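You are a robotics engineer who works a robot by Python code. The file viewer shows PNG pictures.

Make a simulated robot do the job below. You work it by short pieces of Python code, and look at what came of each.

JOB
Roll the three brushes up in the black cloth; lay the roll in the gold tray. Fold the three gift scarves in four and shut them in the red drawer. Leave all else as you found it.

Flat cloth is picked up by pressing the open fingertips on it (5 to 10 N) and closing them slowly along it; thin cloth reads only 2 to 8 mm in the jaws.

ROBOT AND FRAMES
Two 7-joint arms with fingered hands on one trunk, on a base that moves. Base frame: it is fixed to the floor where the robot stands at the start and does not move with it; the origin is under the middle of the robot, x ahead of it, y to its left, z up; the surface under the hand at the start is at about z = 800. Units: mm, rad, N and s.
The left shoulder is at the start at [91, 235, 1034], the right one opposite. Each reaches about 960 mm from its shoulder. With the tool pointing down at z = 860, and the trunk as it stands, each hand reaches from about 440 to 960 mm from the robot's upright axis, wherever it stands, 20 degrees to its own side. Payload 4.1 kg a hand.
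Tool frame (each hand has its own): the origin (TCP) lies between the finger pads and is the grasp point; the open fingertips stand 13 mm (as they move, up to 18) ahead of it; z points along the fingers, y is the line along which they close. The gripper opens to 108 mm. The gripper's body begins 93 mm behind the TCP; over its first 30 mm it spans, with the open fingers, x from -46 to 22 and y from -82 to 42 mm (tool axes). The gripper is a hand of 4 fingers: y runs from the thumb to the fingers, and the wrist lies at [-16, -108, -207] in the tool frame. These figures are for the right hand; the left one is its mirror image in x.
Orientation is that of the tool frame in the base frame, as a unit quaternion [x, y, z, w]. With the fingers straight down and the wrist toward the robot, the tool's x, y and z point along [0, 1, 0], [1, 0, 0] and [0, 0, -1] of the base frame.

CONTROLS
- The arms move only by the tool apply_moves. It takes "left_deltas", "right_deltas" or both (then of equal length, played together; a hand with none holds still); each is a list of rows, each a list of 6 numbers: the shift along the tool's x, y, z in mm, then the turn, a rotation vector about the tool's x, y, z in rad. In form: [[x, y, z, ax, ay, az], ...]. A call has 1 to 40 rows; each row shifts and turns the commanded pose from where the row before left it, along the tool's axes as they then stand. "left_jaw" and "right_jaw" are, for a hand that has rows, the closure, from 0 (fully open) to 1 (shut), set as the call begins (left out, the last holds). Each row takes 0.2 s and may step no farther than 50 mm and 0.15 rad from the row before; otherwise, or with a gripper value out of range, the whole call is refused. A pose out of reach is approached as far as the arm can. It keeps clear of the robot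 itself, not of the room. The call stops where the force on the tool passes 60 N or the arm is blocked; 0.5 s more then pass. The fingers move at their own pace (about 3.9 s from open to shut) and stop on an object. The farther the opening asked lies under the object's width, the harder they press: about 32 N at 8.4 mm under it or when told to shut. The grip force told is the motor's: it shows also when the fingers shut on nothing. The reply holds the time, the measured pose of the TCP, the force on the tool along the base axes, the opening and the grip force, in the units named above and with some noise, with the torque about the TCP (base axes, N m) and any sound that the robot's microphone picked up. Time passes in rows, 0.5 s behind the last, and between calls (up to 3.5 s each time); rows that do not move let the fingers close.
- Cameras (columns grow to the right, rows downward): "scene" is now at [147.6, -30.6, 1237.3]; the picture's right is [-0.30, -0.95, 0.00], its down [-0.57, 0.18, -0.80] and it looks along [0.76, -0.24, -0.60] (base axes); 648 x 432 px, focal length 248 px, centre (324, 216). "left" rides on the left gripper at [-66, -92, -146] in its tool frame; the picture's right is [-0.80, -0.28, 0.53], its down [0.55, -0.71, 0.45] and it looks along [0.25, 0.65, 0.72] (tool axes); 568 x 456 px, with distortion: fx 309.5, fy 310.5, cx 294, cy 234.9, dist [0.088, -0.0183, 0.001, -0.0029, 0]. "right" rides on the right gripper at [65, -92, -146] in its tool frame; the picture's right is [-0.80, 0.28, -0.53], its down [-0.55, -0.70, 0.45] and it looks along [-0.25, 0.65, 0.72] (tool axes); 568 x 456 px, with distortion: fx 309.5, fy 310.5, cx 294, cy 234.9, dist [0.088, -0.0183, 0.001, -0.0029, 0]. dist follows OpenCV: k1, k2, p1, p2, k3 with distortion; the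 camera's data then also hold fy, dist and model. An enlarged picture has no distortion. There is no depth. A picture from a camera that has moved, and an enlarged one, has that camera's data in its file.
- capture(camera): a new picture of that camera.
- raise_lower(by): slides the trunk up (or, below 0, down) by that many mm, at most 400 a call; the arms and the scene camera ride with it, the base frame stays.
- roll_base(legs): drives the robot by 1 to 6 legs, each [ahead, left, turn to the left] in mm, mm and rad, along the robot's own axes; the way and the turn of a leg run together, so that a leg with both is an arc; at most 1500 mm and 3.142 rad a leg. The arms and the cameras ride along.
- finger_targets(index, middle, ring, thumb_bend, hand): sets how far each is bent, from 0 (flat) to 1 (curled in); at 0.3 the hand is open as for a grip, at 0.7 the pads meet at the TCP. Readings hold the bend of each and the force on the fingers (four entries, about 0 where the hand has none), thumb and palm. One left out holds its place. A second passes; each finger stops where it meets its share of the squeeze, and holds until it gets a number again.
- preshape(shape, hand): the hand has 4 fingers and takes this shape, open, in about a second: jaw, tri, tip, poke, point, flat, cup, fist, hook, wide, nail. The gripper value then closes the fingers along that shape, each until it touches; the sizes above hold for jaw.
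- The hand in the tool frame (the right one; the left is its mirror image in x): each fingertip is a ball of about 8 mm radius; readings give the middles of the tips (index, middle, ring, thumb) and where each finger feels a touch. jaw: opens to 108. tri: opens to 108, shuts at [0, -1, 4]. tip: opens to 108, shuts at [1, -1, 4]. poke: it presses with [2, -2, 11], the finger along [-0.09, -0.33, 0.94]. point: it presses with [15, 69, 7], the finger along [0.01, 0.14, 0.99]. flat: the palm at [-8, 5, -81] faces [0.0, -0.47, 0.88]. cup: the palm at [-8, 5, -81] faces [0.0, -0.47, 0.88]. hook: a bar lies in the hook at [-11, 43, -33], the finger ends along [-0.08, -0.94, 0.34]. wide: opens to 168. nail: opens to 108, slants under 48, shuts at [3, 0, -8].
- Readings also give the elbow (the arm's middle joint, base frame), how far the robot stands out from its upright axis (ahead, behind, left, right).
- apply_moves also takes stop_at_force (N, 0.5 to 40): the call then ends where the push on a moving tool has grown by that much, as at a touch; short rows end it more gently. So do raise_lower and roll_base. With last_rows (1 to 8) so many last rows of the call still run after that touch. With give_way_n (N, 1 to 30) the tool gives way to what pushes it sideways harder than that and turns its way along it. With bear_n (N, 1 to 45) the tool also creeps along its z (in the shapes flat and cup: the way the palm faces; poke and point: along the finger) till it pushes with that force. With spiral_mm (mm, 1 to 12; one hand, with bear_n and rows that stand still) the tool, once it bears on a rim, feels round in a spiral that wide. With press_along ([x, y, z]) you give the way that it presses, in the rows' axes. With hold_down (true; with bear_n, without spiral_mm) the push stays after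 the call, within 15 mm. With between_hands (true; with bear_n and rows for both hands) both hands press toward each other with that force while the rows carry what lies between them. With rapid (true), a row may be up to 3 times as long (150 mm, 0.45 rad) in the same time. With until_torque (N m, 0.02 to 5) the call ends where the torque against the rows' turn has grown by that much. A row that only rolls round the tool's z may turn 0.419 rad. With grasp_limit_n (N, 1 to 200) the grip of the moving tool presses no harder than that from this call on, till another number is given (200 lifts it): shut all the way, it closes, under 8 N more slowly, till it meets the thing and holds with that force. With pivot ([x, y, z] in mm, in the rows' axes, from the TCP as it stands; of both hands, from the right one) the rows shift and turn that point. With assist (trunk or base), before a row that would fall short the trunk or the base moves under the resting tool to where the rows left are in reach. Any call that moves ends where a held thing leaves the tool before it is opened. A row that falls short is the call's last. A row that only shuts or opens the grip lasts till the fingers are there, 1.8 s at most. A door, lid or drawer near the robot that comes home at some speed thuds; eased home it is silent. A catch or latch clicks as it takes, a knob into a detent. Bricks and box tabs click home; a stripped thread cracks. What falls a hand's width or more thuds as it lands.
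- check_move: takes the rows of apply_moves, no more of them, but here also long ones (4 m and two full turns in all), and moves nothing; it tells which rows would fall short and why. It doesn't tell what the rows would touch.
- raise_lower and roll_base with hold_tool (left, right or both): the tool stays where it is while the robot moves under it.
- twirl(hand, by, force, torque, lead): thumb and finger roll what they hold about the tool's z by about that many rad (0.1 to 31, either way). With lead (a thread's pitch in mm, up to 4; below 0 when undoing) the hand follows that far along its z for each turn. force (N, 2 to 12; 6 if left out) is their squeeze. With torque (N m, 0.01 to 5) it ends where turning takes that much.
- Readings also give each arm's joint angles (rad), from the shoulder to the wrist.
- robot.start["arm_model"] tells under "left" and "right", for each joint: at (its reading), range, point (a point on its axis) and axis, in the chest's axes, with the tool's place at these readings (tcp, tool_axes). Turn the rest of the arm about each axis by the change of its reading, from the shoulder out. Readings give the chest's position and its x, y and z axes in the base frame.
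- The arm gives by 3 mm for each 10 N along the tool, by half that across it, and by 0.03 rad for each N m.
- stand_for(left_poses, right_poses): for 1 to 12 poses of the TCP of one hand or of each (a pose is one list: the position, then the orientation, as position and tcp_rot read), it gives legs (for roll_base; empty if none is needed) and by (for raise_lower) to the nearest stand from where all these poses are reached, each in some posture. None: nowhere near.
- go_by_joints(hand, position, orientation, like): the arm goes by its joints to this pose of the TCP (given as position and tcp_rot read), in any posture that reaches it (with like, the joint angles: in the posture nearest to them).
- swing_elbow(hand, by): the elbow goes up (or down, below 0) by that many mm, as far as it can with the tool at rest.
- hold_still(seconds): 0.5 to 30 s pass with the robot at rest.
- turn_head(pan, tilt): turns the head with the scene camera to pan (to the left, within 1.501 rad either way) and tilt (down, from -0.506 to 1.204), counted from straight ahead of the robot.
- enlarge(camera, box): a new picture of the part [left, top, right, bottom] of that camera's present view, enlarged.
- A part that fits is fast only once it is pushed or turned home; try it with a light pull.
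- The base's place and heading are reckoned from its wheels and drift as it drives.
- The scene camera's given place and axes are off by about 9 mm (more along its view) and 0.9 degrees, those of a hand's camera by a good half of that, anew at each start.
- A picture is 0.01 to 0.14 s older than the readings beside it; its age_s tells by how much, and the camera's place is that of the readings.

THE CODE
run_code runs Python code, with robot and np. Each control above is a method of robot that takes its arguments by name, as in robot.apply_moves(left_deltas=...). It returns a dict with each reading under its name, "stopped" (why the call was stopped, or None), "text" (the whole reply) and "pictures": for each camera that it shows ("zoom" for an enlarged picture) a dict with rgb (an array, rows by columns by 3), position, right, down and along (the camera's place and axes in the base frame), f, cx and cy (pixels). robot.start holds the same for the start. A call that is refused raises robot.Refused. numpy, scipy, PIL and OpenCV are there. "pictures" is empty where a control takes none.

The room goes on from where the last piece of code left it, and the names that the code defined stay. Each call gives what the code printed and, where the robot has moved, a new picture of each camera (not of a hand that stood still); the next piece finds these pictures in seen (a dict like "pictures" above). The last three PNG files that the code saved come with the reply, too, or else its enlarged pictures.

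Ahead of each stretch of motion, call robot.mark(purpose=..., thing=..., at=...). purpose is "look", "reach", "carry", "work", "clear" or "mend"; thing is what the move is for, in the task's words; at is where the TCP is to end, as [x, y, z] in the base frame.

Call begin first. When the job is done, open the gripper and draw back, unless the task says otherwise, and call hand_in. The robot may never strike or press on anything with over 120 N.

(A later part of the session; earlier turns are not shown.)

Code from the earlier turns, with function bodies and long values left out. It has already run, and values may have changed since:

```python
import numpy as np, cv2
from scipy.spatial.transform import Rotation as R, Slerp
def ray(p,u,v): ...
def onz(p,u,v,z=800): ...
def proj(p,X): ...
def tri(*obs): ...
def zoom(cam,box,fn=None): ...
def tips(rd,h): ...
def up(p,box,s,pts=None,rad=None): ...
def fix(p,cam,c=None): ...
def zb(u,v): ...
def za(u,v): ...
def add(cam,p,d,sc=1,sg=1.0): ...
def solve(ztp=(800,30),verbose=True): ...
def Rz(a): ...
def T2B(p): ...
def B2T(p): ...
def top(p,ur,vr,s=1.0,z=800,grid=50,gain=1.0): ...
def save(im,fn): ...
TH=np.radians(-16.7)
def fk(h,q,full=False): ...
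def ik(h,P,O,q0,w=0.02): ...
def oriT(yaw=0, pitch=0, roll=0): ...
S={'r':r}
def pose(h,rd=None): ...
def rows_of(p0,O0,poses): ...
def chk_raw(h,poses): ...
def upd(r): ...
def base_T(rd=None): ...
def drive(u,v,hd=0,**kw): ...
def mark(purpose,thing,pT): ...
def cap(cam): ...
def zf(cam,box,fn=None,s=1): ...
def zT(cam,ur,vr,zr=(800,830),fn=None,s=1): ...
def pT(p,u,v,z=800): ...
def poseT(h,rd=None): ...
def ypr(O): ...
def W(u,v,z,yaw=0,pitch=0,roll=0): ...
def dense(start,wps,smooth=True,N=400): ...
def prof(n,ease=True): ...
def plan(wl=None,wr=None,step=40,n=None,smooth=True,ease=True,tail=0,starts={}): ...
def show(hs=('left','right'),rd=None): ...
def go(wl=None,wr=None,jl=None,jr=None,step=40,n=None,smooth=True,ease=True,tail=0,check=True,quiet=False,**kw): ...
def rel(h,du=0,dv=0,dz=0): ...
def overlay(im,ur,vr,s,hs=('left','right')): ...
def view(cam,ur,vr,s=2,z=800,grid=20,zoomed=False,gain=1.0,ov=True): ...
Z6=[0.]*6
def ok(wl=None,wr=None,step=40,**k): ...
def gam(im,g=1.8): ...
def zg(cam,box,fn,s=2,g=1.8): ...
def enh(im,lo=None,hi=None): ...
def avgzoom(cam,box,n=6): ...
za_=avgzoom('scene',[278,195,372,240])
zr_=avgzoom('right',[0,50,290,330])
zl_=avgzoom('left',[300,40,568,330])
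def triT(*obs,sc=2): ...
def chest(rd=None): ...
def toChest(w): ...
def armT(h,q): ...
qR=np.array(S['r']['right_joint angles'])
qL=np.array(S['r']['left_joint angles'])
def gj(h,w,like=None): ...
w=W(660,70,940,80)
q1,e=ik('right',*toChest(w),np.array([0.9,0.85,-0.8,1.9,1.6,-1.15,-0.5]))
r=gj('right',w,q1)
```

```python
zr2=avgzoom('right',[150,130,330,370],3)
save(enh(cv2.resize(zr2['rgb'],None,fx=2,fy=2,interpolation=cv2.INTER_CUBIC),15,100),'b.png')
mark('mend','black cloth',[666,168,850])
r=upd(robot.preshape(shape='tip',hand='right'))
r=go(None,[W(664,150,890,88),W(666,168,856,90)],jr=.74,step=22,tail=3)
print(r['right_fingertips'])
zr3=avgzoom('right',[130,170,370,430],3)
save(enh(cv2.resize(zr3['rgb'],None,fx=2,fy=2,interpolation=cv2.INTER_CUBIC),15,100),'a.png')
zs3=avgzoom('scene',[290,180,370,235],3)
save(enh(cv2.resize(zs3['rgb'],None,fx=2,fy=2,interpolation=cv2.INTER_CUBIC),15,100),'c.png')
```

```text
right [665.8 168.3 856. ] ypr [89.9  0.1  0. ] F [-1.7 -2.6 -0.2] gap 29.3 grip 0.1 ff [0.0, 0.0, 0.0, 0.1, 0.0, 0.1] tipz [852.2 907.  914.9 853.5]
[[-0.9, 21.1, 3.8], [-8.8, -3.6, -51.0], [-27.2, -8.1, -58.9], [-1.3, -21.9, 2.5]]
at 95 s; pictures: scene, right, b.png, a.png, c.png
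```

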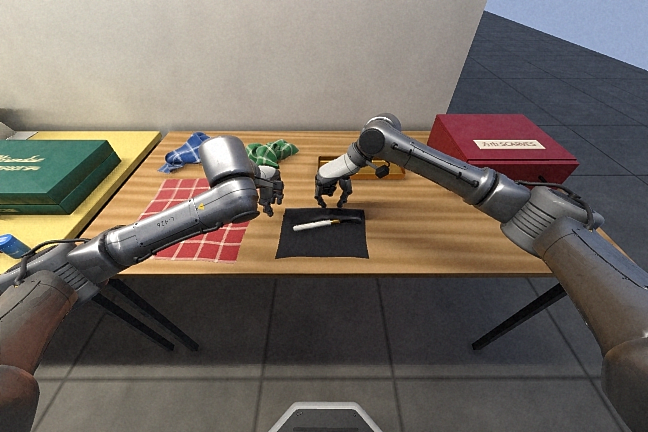

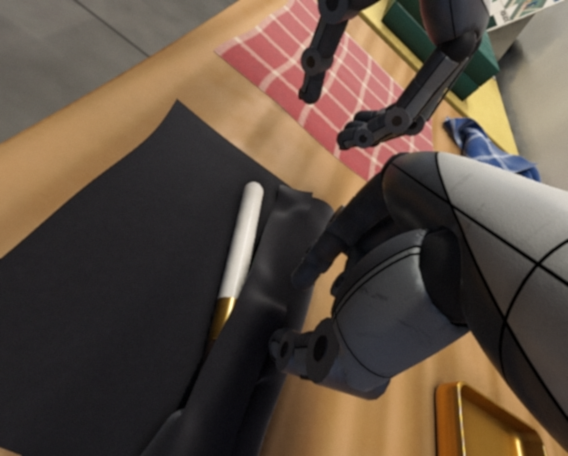

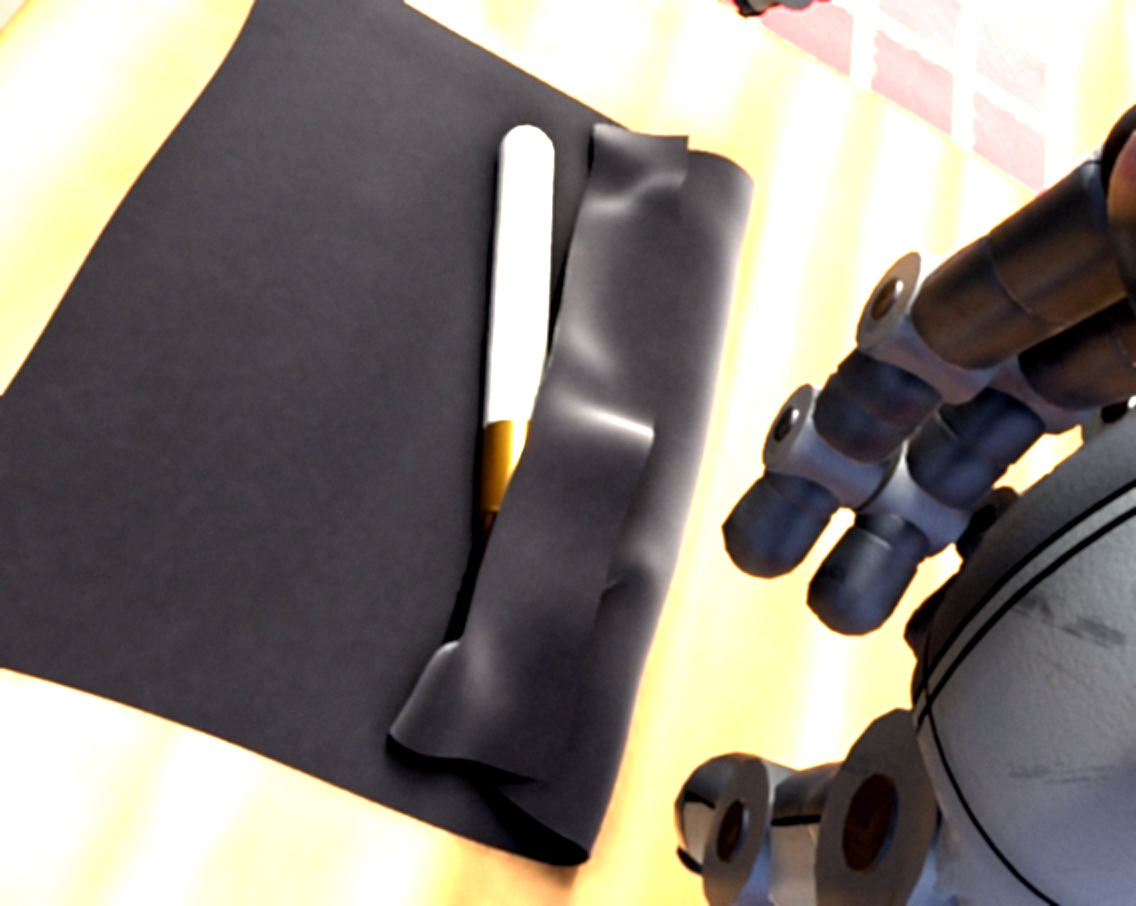

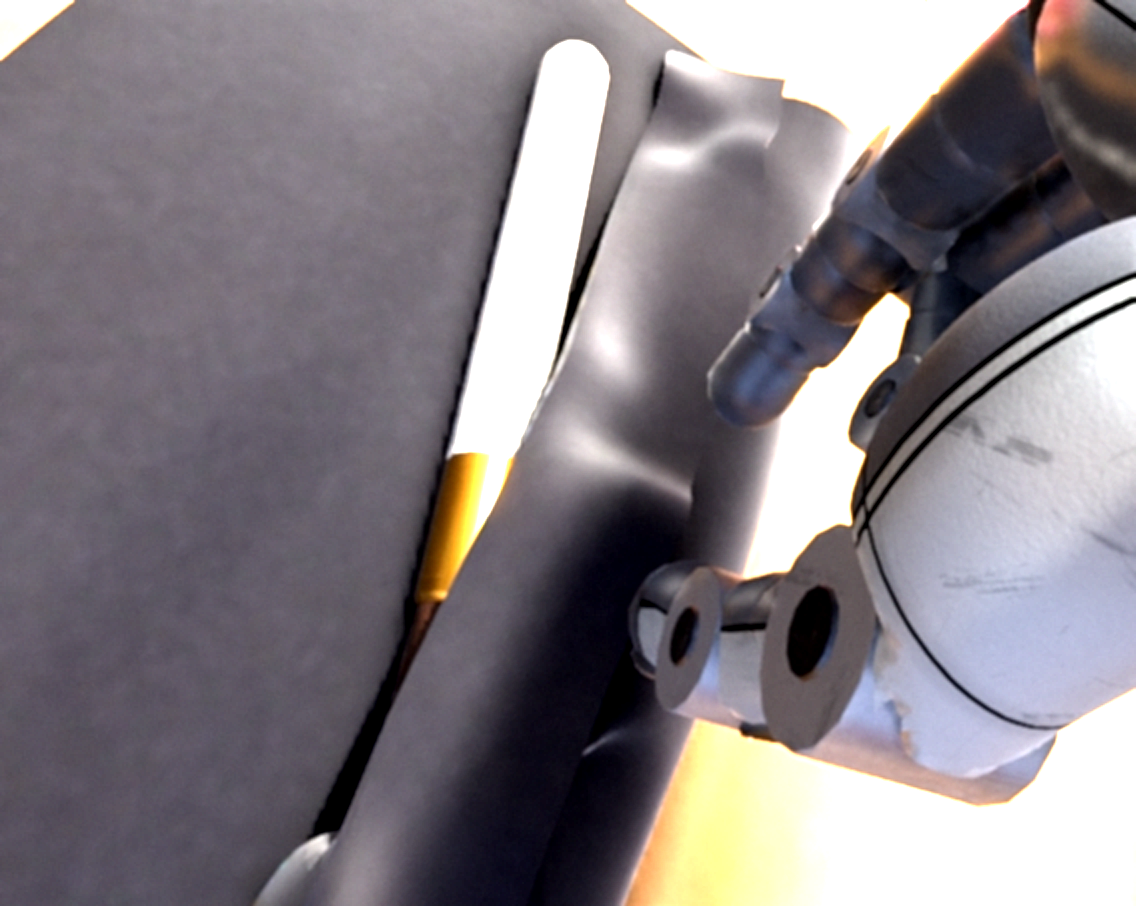

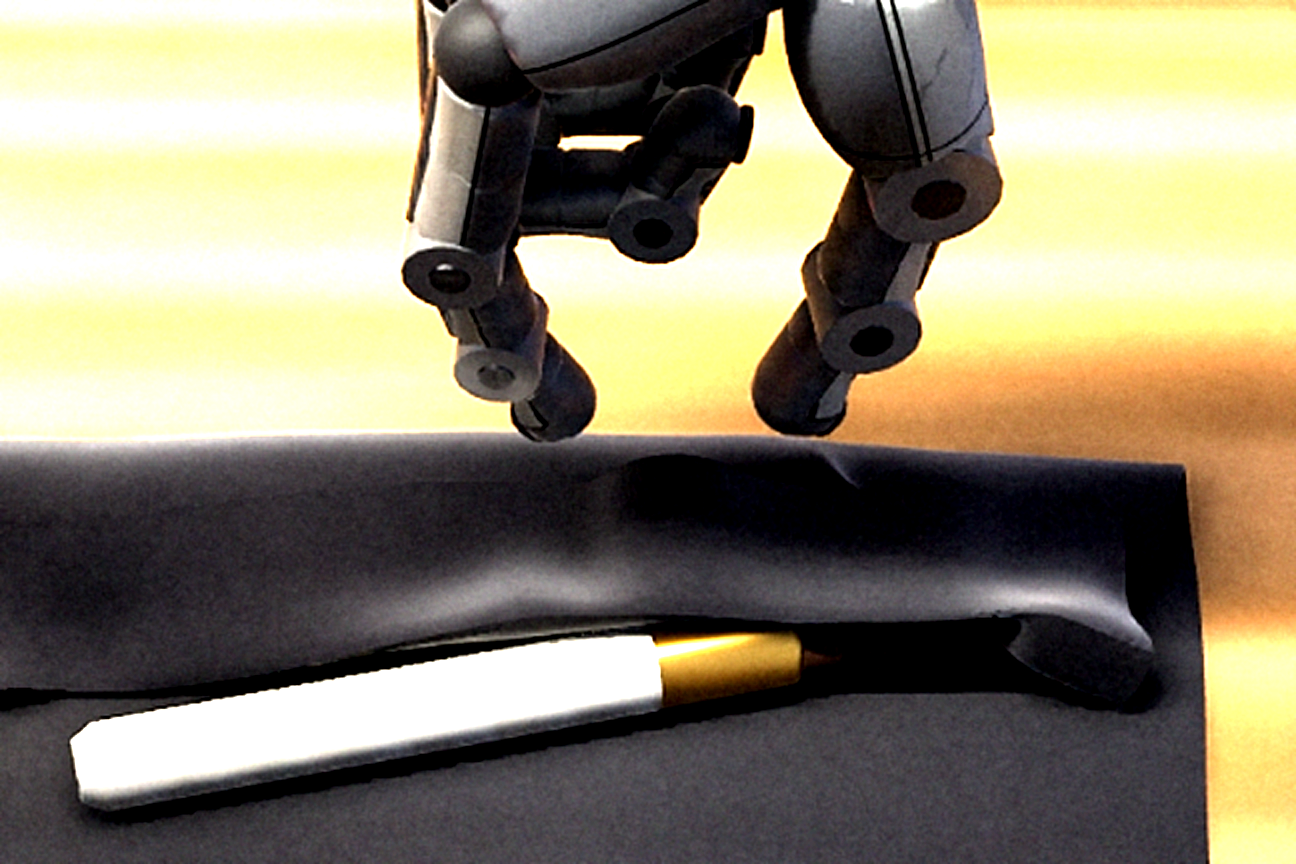

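```python
print('bump',triT((za_,738,316),(zr2,654,432),(zr3,692,500),(zs3,685,455)))
print('crease',triT((za_,898,341),(zr2,603,592),(zr3,583,754),(zs3,858,487)))
print('hemL',triT((za_,65,395),(zr2,688,137),(zr3,783,81),(zl_,347,742)))
print('hemR',triT((za_,1131,368),(zr2,583,783),(zl_,1056,82)))
for zz in (818,821,824): print(zz,np.round(pT(zr2,751/2,185/2,zz)),np.round(pT(zr2,690/2,500/2,zz-6)),np.round(pT(za_,700/2,299/2,zz-3)))
```

```text
bump (array([666.6, 167.9, 838.2]), [3.7, 3.8, 4.1, 4.4])
crease (array([674.4, 132.1, 817.9]), [0.2, 0.5, 0.6, 0.3])
hemL (array([664.3, 307.9, 813.4]), [1.6, 1.4, 1.5, 1.6])
hemR (array([676.8,  82.7, 812.3]), [3.5, 6.4, 3.2])
818 [690. 299. 818.] [695. 173. 812.] [690. 174. 815.]
821 [689. 296. 821.] [694. 171. 815.] [687. 174. 818.]
824 [688. 292. 824.] [693. 169. 818.] [684. 174. 821.]
at 95 s; pictures: none, as the robot has not moved
```

```python
go(None,[W(669,167,838,90)],n=3,quiet=True)
r=go(None,[W(669,167,832.5,90)],n=4,ease=False,tail=2)
print(r['right_fingertips'])
zs4=avgzoom('scene',[300,190,360,230],2)
save(enh(cv2.resize(zs4['rgb'],None,fx=1.5,fy=1.5,interpolation=cv2.INTER_CUBIC),10,100),'a.png')
r=upd(robot.apply_moves(right_deltas=[Z6]*7,right_jaw=1,grasp_limit_n=20));show(['right']);print(r['right_fingertips'])
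zs4=avgzoom('scene',[300,190,360,230],2)
save(enh(cv2.resize(zs4['rgb'],None,fx=1.5,fy=1.5,interpolation=cv2.INTER_CUBIC),10,100),'b.png')
zr3=avgzoom('right',[130,170,370,430],2)
save(enh(cv2.resize(zr3['rgb'],None,fx=1.5,fy=1.5,interpolation=cv2.INTER_CUBIC),15,100),'c.png')
```

```text
right [669.  167.6 832.9] ypr [90.4 -0.4  0.1] F [-1.6 -2.   0.3] gap 29.3 grip 0.1 ff [0.0, 0.0, 0.1, 0.0, 0.1, 0.1] tipz [829.  883.9 891.8 830.5]
[[-0.9, 21.1, 3.8], [-8.8, -3.6, -51.0], [-27.2, -8.1, -58.9], [-1.3, -21.9, 2.5]]
right [669.1 167.5 833. ] ypr [90.4 -0.4  0.1] F [-1.6 -1.8  0.4] gap 0.0 grip 19.7 ff [0.1, 0.0, 0.0, 0.0, 0.0, 0.0] tipz [828.9 896.8 904.8 828.7]
[[1.2, 2.3, 4.1], [-8.9, -1.7, -63.8], [-27.4, -4.0, -71.8], [0.8, -6.2, 4.3]]
at 102 s; pictures: scene, right, a.png, b.png, c.png
```

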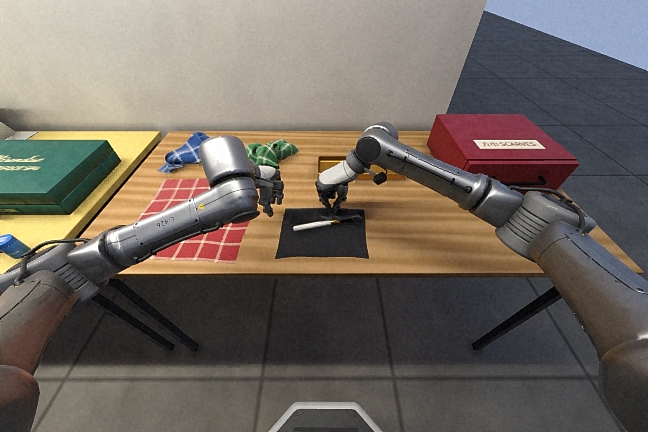

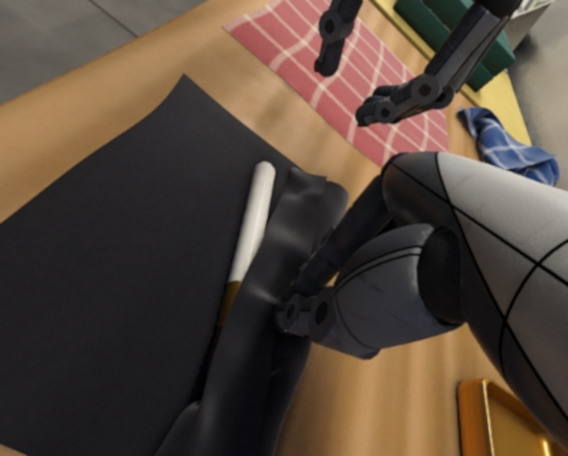

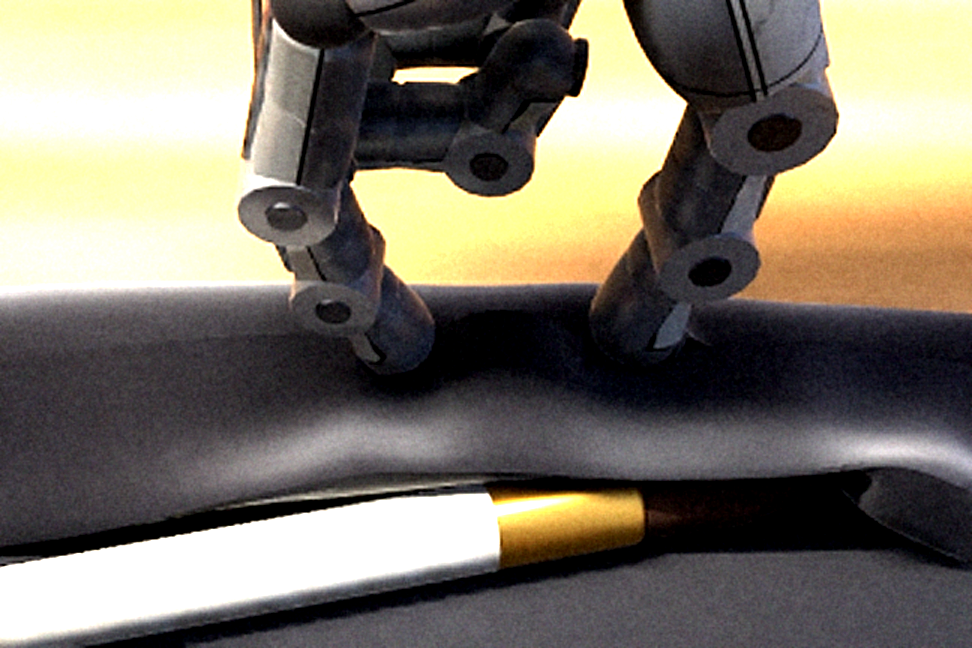

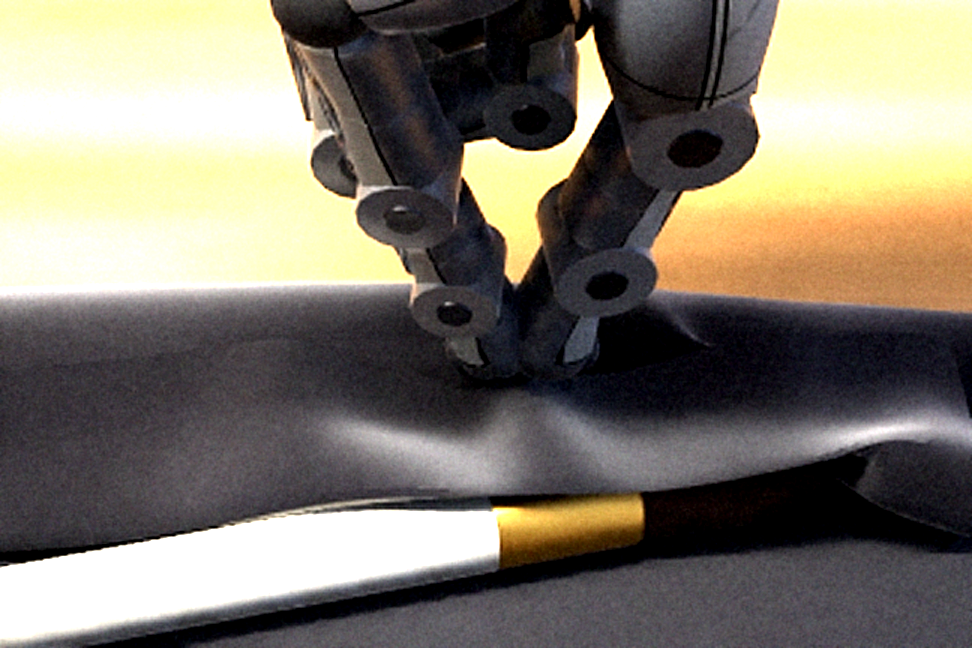

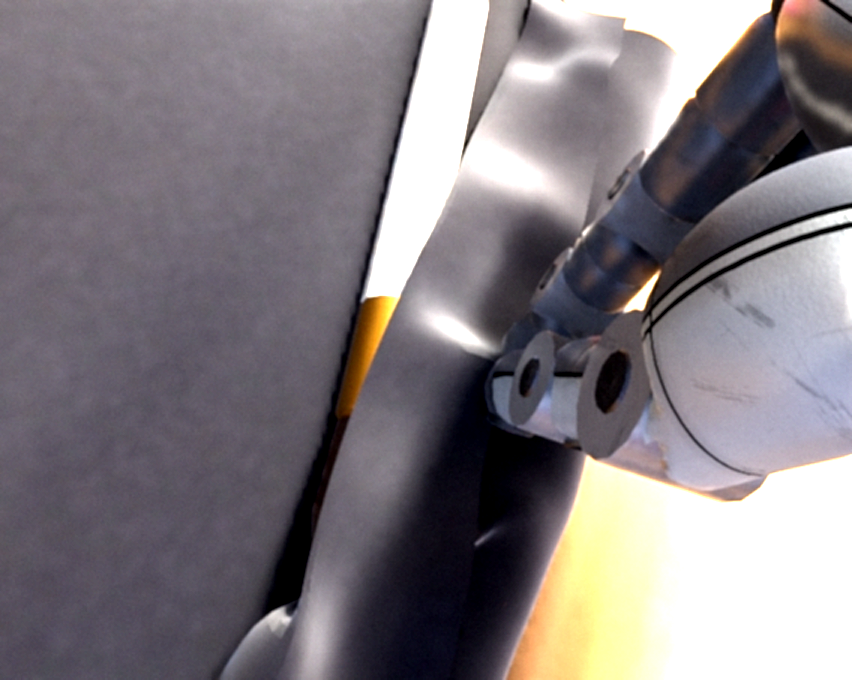

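```python
r=go(None,[W(664,168,850,90),W(648,170,870,90)],step=12)
zs4=avgzoom('scene',[275,180,375,245],2)
save(enh(cv2.resize(zs4['rgb'],None,fx=2,fy=2,interpolation=cv2.INTER_CUBIC),10,110),'a.png')
```

```text
right [647.8 169.6 869.5] ypr [89.9  0.1  0.1] F [-2.5 -2.  -0.4] gap 0.0 grip 3.2 ff [0.0, 0.1, 0.1, 0.1, 0.1, 0.0] tipz [863.8 925.5 933.7 866.3]
at 105 s; pictures: scene, right, a.png
```

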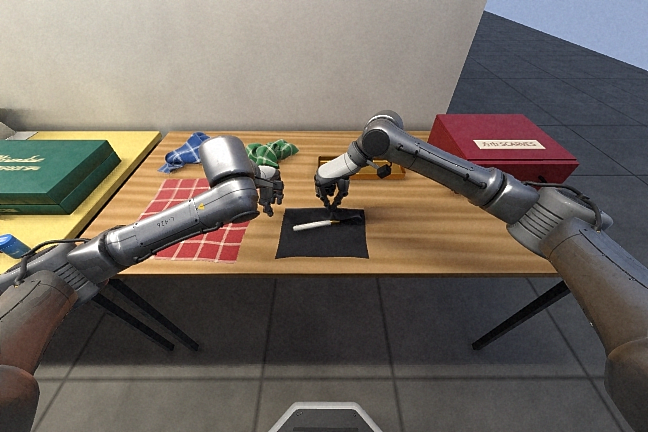

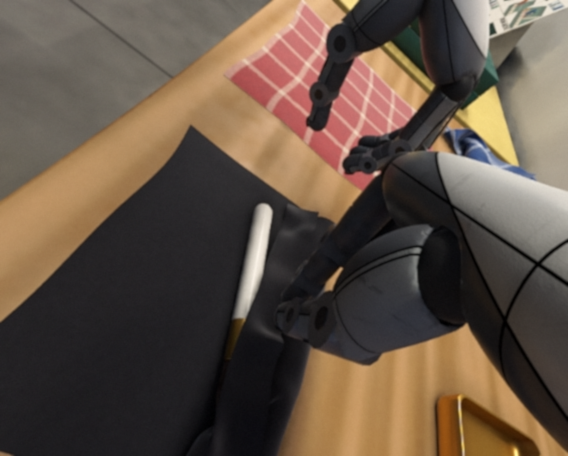

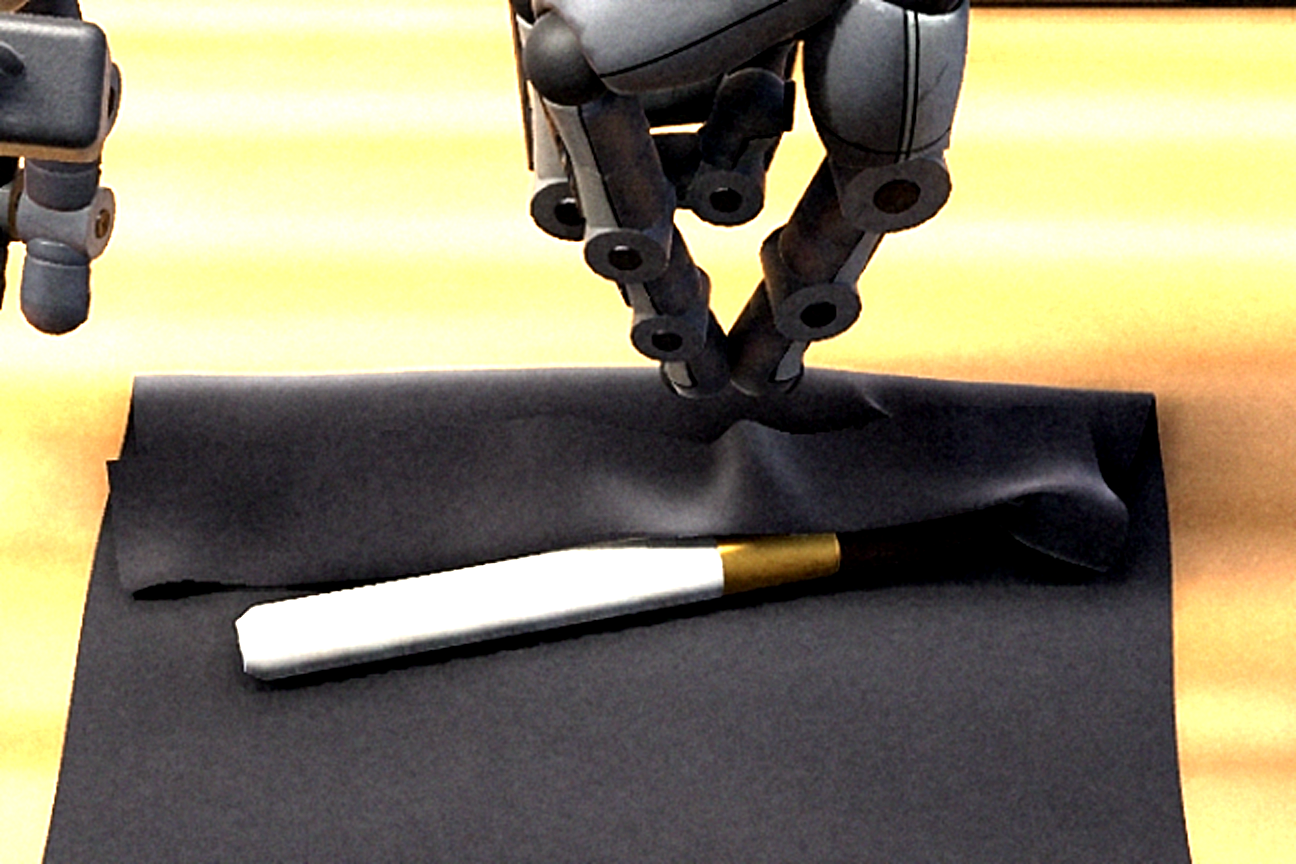

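```python
zl5=avgzoom('left',[400,50,568,230],3);zr5=avgzoom('right',[190,230,340,400],3)
save(enh(cv2.resize(zl5['rgb'],None,fx=2,fy=2,interpolation=cv2.INTER_CUBIC),8,70),'a.png')
save(enh(cv2.resize(zr5['rgb'],None,fx=2,fy=2,interpolation=cv2.INTER_CUBIC),15,100),'b.png')
print(S['r']['right_fingertips'])
```

```text
[[1.8, 6.1, 5.7], [-9.0, -4.4, -56.0], [-27.2, -6.8, -64.3], [0.6, -7.1, 3.2]]
at 105 s; pictures: a.png, b.png
```

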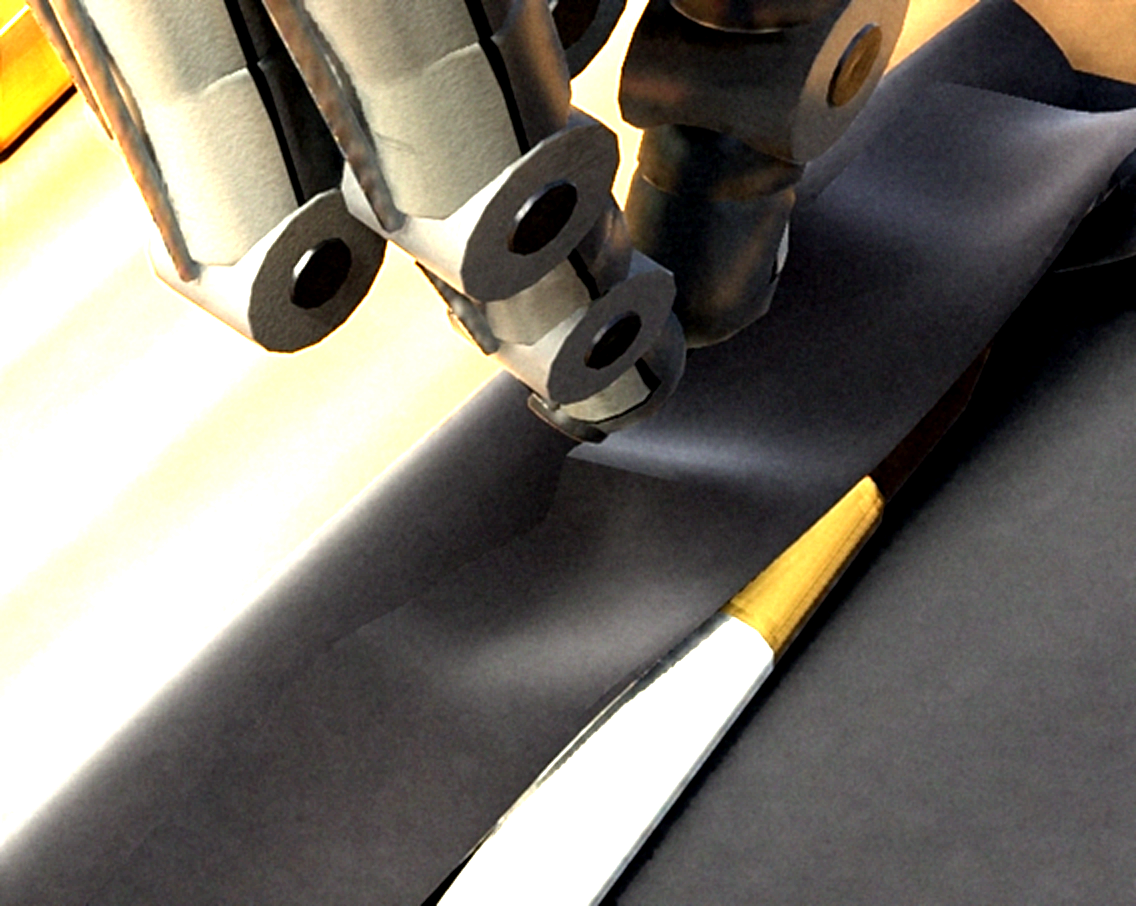

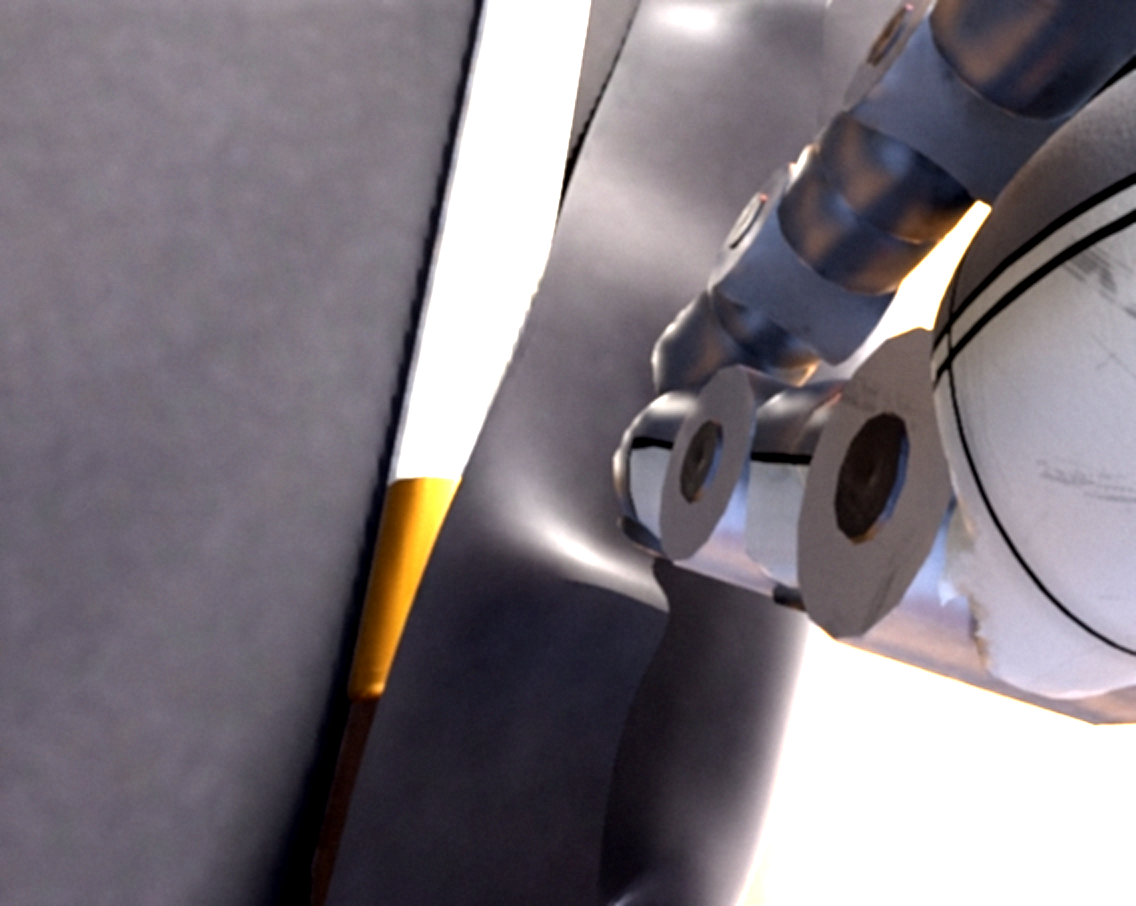

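```python
print('ridge tip',triT((zs4,743,420),(zl5,567,456),(zr5,668,612)))
print('ridge foot L',triT((zs4,705,443),(zl5,542,522)))
print('hem R',triT((zl5,922,83),(zs4,1088,432)))
```

```text
ridge tip (array([667.5, 164.7, 823.8]), [1.2, 0.9, 2.1])
ridge foot L (array([663.2, 172.6, 819.7]), [0.4, 0.4])
hem R (array([682.9,  83.6, 807.2]), [3.3, 3.3])
at 105 s; pictures: none, as the robot has not moved
```

```python
mark('mend','black cloth',[659,166,828])
go(None,[W(659,166,842,90)],jr=.63,n=7,quiet=True)
r=go(None,[W(659,166,828.3,90)],n=5,tail=2)
print(r['right_fingertips'])
zs4=avgzoom('scene',[300,190,360,230],2)
save(enh(cv2.resize(zs4['rgb'],None,fx=1.5,fy=1.5,interpolation=cv2.INTER_CUBIC),10,100),'a.png')
r=upd(robot.apply_moves(right_deltas=[Z6]*8,right_jaw=1,grasp_limit_n=25));show(['right']);print(r['right_fingertips'])
zs4=avgzoom('scene',[300,190,360,230],2)
save(enh(cv2.resize(zs4['rgb'],None,fx=1.5,fy=1.5,interpolation=cv2.INTER_CUBIC),10,100),'b.png')
zl5=avgzoom('left',[400,50,568,230],3)
save(enh(cv2.resize(zl5['rgb'],None,fx=1.5,fy=1.5,interpolation=cv2.INTER_CUBIC),8,70),'c.png')
```

```text
right [658.8 165.9 828.6] ypr [89.9  0.1  0.2] F [-2.2 -1.7  2.9] gap 39.6 grip 0.0 ff [0.0, 0.1, 0.0, 0.0, 0.1, 0.0] tipz [823.6 879.6 888.8 825.7]
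[[0.1, 27.8, 5.0], [-8.9, -3.7, -51.0], [-26.4, -8.6, -60.3], [-2.5, -27.7, 2.9]]
right [658.9 165.6 828. ] ypr [89.9 -0.   0.2] F [  9.9 -20.3   1.3] gap 0.0 grip 17.8 ff [0.1, 0.1, 0.0, 0.0, 0.0, 0.0] tipz [822.8 891.4 898.8 823.4]
[[3.3, 4.3, 5.2], [-9.3, -2.8, -63.4], [-27.3, -4.3, -70.9], [0.3, -9.8, 4.6]]
at 114 s; pictures: scene, right, a.png, b.png, c.png
```

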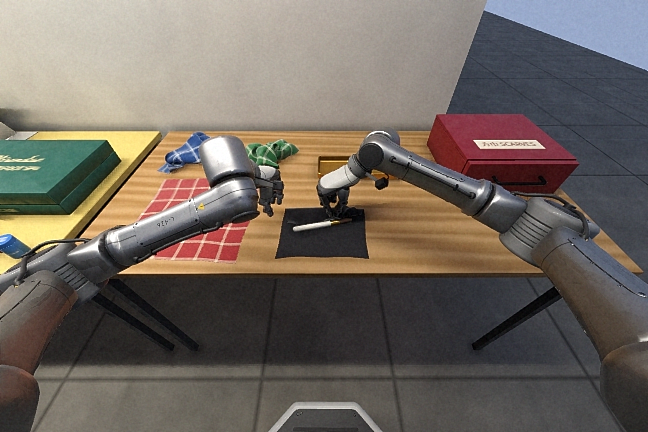

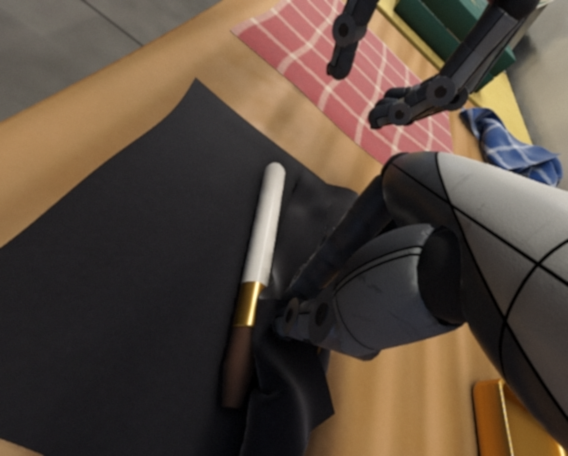

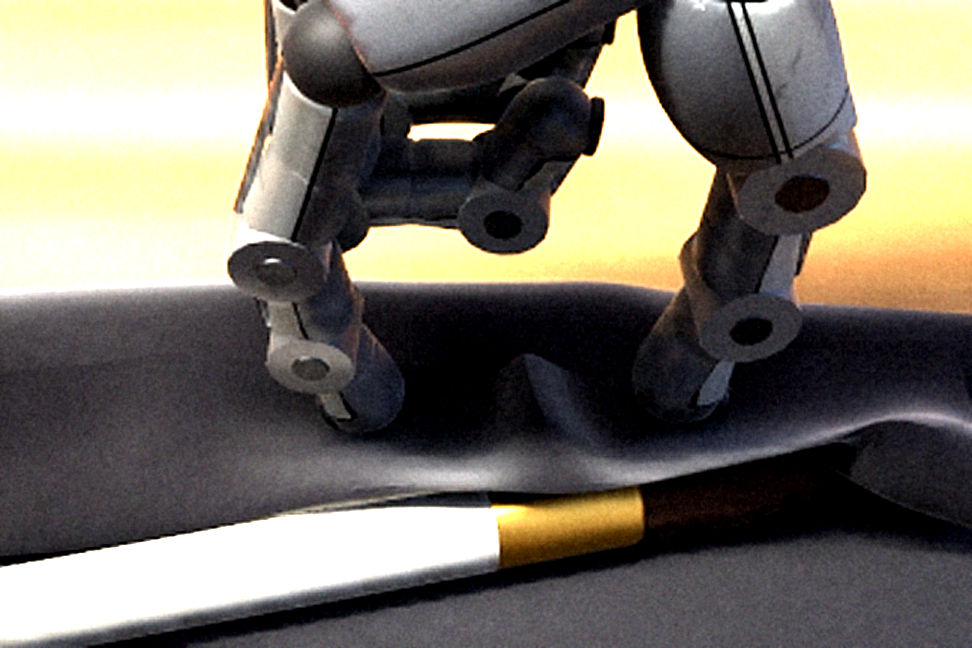

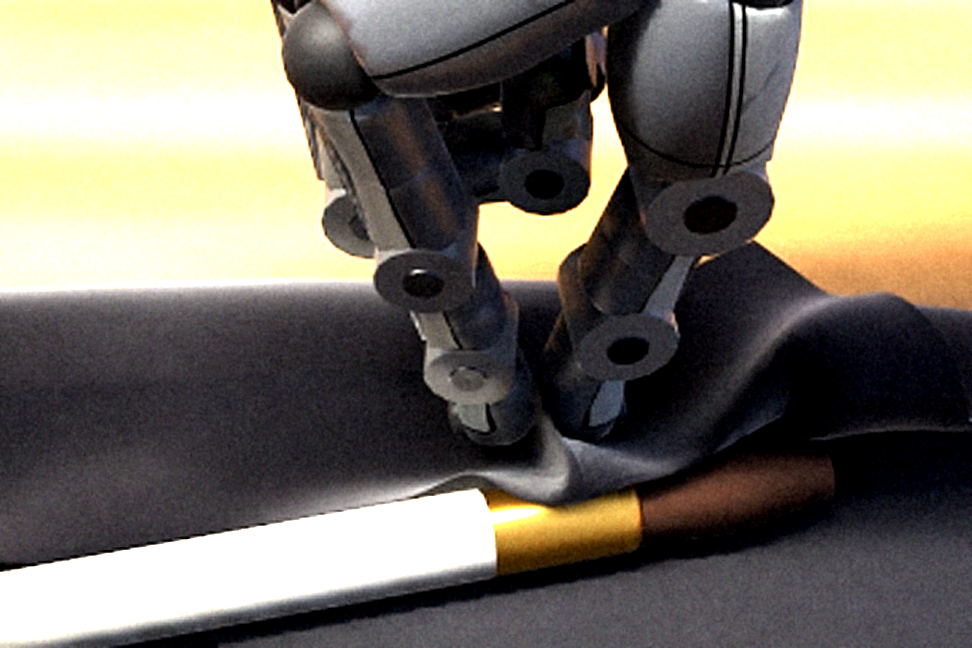

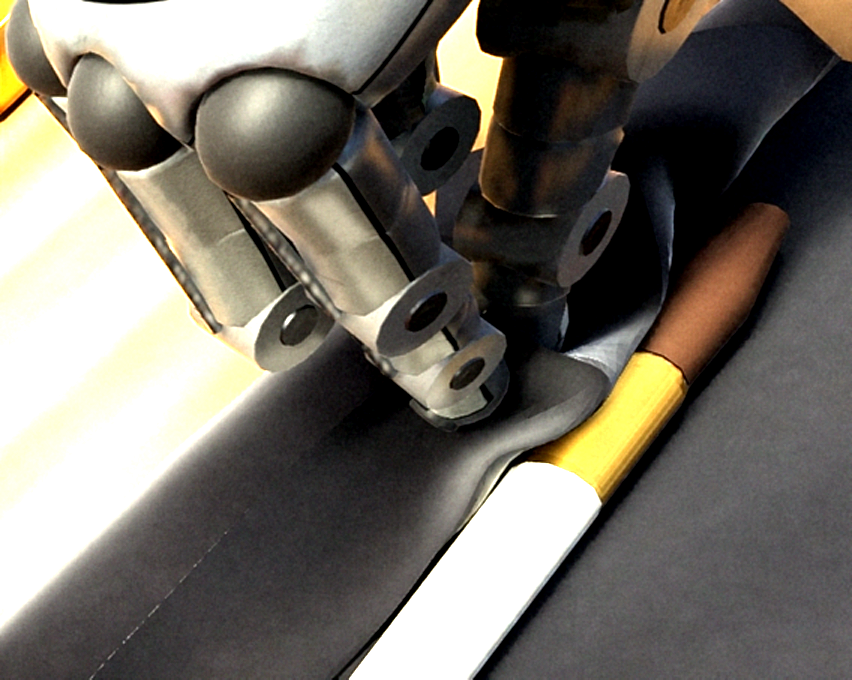

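```python
r=go(None,[W(659,168,845,90),W(655,172,862,90)],step=9)
zs4=avgzoom('scene',[275,180,375,245],2)
save(enh(cv2.resize(zs4['rgb'],None,fx=2,fy=2,interpolation=cv2.INTER_CUBIC),10,110),'a.png')
zl5=avgzoom('left',[300,40,568,330],2)
save(enh(cv2.resize(zl5['rgb'],None,fx=2,fy=2,interpolation=cv2.INTER_CUBIC),8,70),'b.png')
print(r['right_fingertips'])
```

```text
right [654.7 171.9 861.9] ypr [90.   0.  -0.2] F [-2.  -3.9  0.8] gap 0.0 grip 25.4 ff [0.0, 0.0, 0.0, 0.0, 0.0, 0.0] tipz [857.7 925.3 932.9 857.3]
[[2.8, 1.8, 4.2], [-9.3, -2.8, -63.4], [-27.3, -4.3, -70.9], [0.3, -9.8, 4.6]]
at 116 s; pictures: scene, right, a.png, b.png
```

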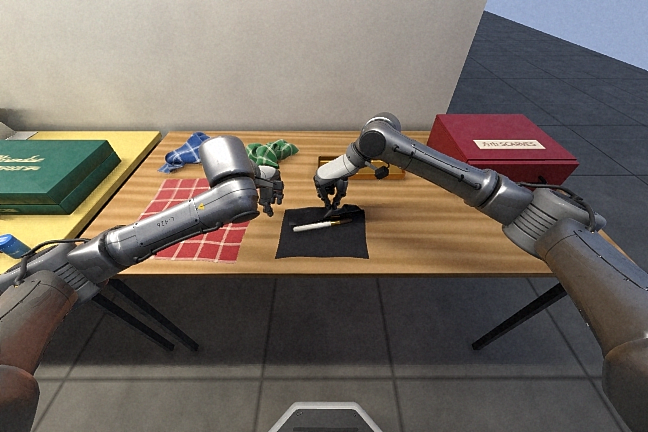

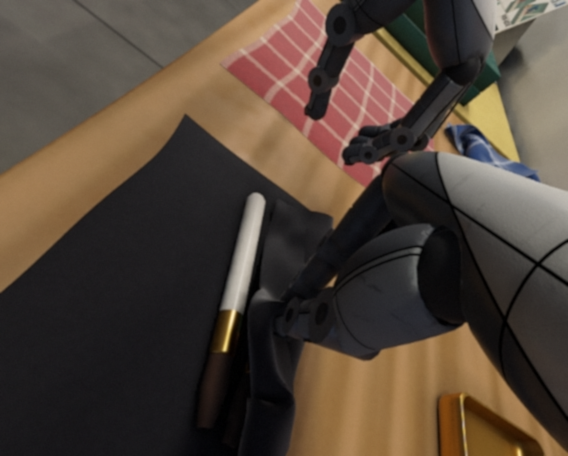

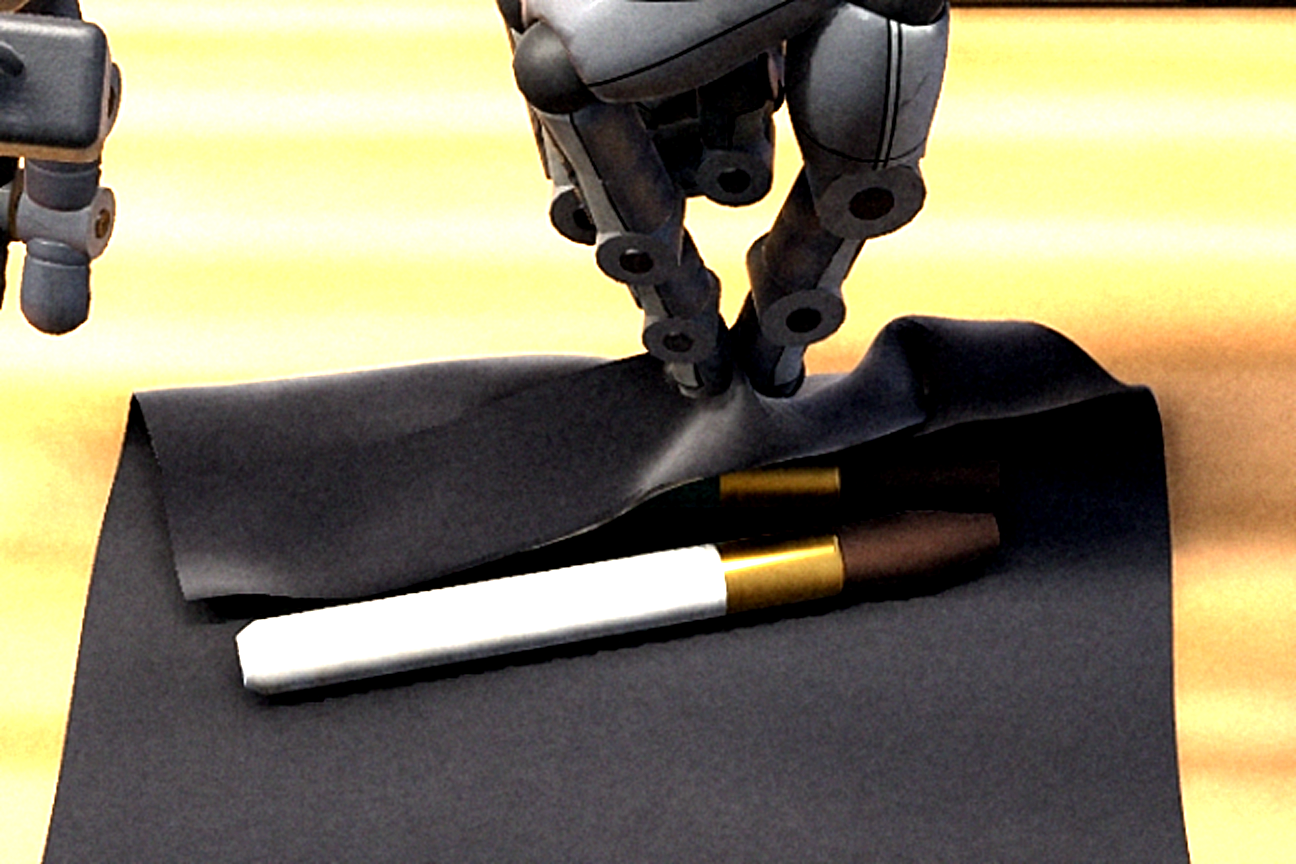

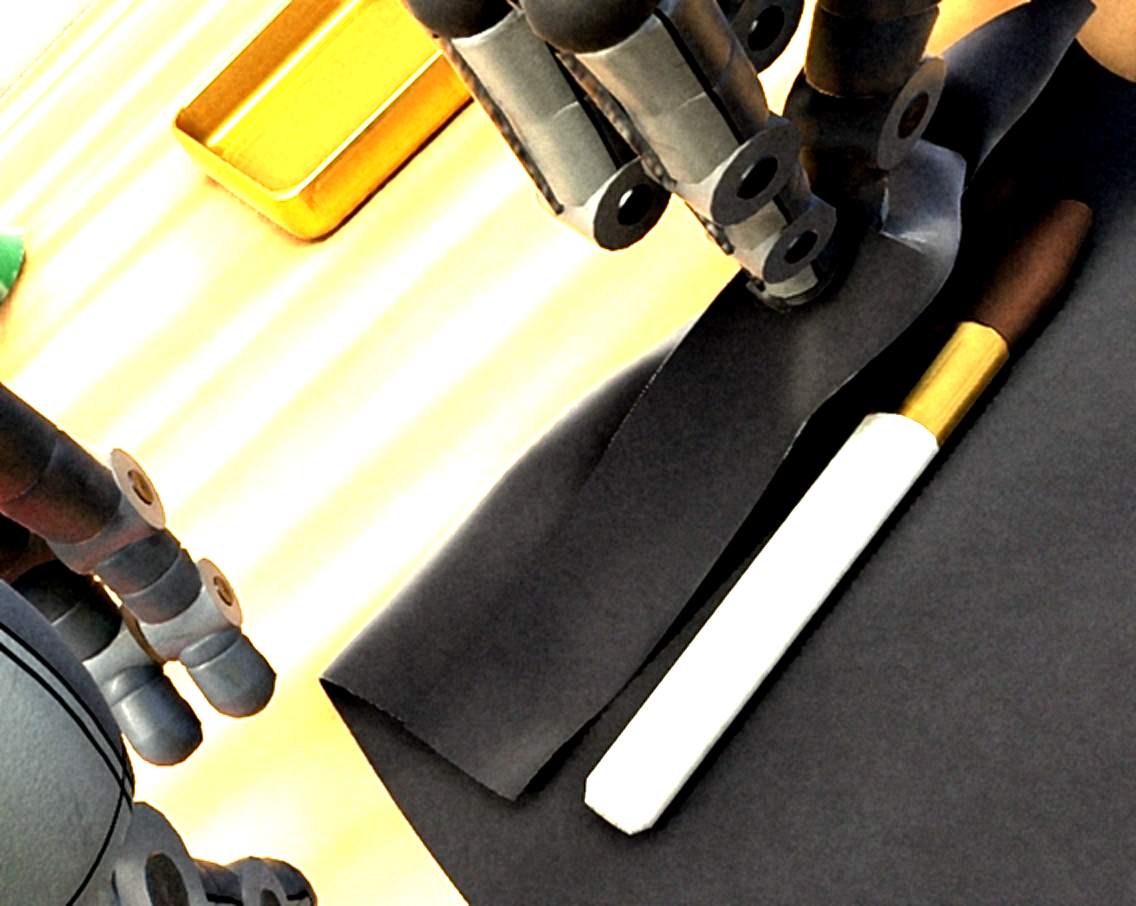

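```python
save(enh(top(zs4,(570,730),(50,330),4,810,20),5,130),'a.png')
print('flap L corner',triT((zs4,187,600),(zl5,514,800)))
```

```text
flap L corner (array([624.7, 284.9, 809.8]), [0.5, 0.5])
at 116 s; pictures: a.png
```

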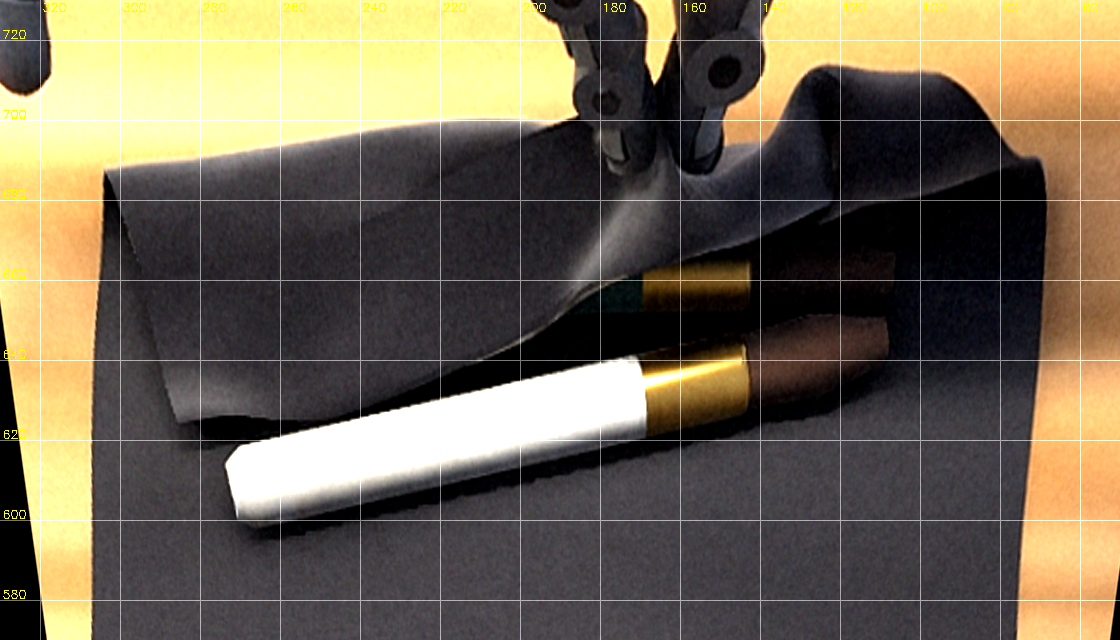

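```python
mark('mend','white brush',[575,252,819])
r=go([W(590,275,860,0,6),W(570,252,835,3,10)],[W(685,172,868,90)],jl=.85,step=14)
zs4=avgzoom('scene',[275,180,375,245],2)
save(enh(cv2.resize(zs4['rgb'],None,fx=2,fy=2,interpolation=cv2.INTER_CUBIC),10,110),'a.png')
zl5=avgzoom('left',[240,100,568,400],2)
save(enh(cv2.resize(zl5['rgb'],None,fx=1.6,fy=1.6,interpolation=cv2.INTER_CUBIC),8,70),'b.png')
zr5=avgzoom('right',[80,110,380,456],2)
save(enh(cv2.resize(zr5['rgb'],None,fx=1.6,fy=1.6,interpolation=cv2.INTER_CUBIC),15,100),'c.png')
```

```text
left [570.7 251.6 834.8] ypr [ 3.1 10.   0.1] F [-0.7  0.8 -0.3] gap 15.8 grip 0.1 ff [0.0, 0.0, 0.0, 0.1, 0.0, 0.0] tipz [832.7 833.4 837.5 829.5]
right [684.8 172.1 869. ] ypr [90.   0.  -0.2] F [-0.5 -2.1  1. ] gap 0.0 grip 25.2 ff [0.0, 0.0, 0.0, 0.0, 0.0, 0.1] tipz [864.8 932.4 940.  864.4]
at 119 s; pictures: scene, right, left, a.png, b.png, c.png
```

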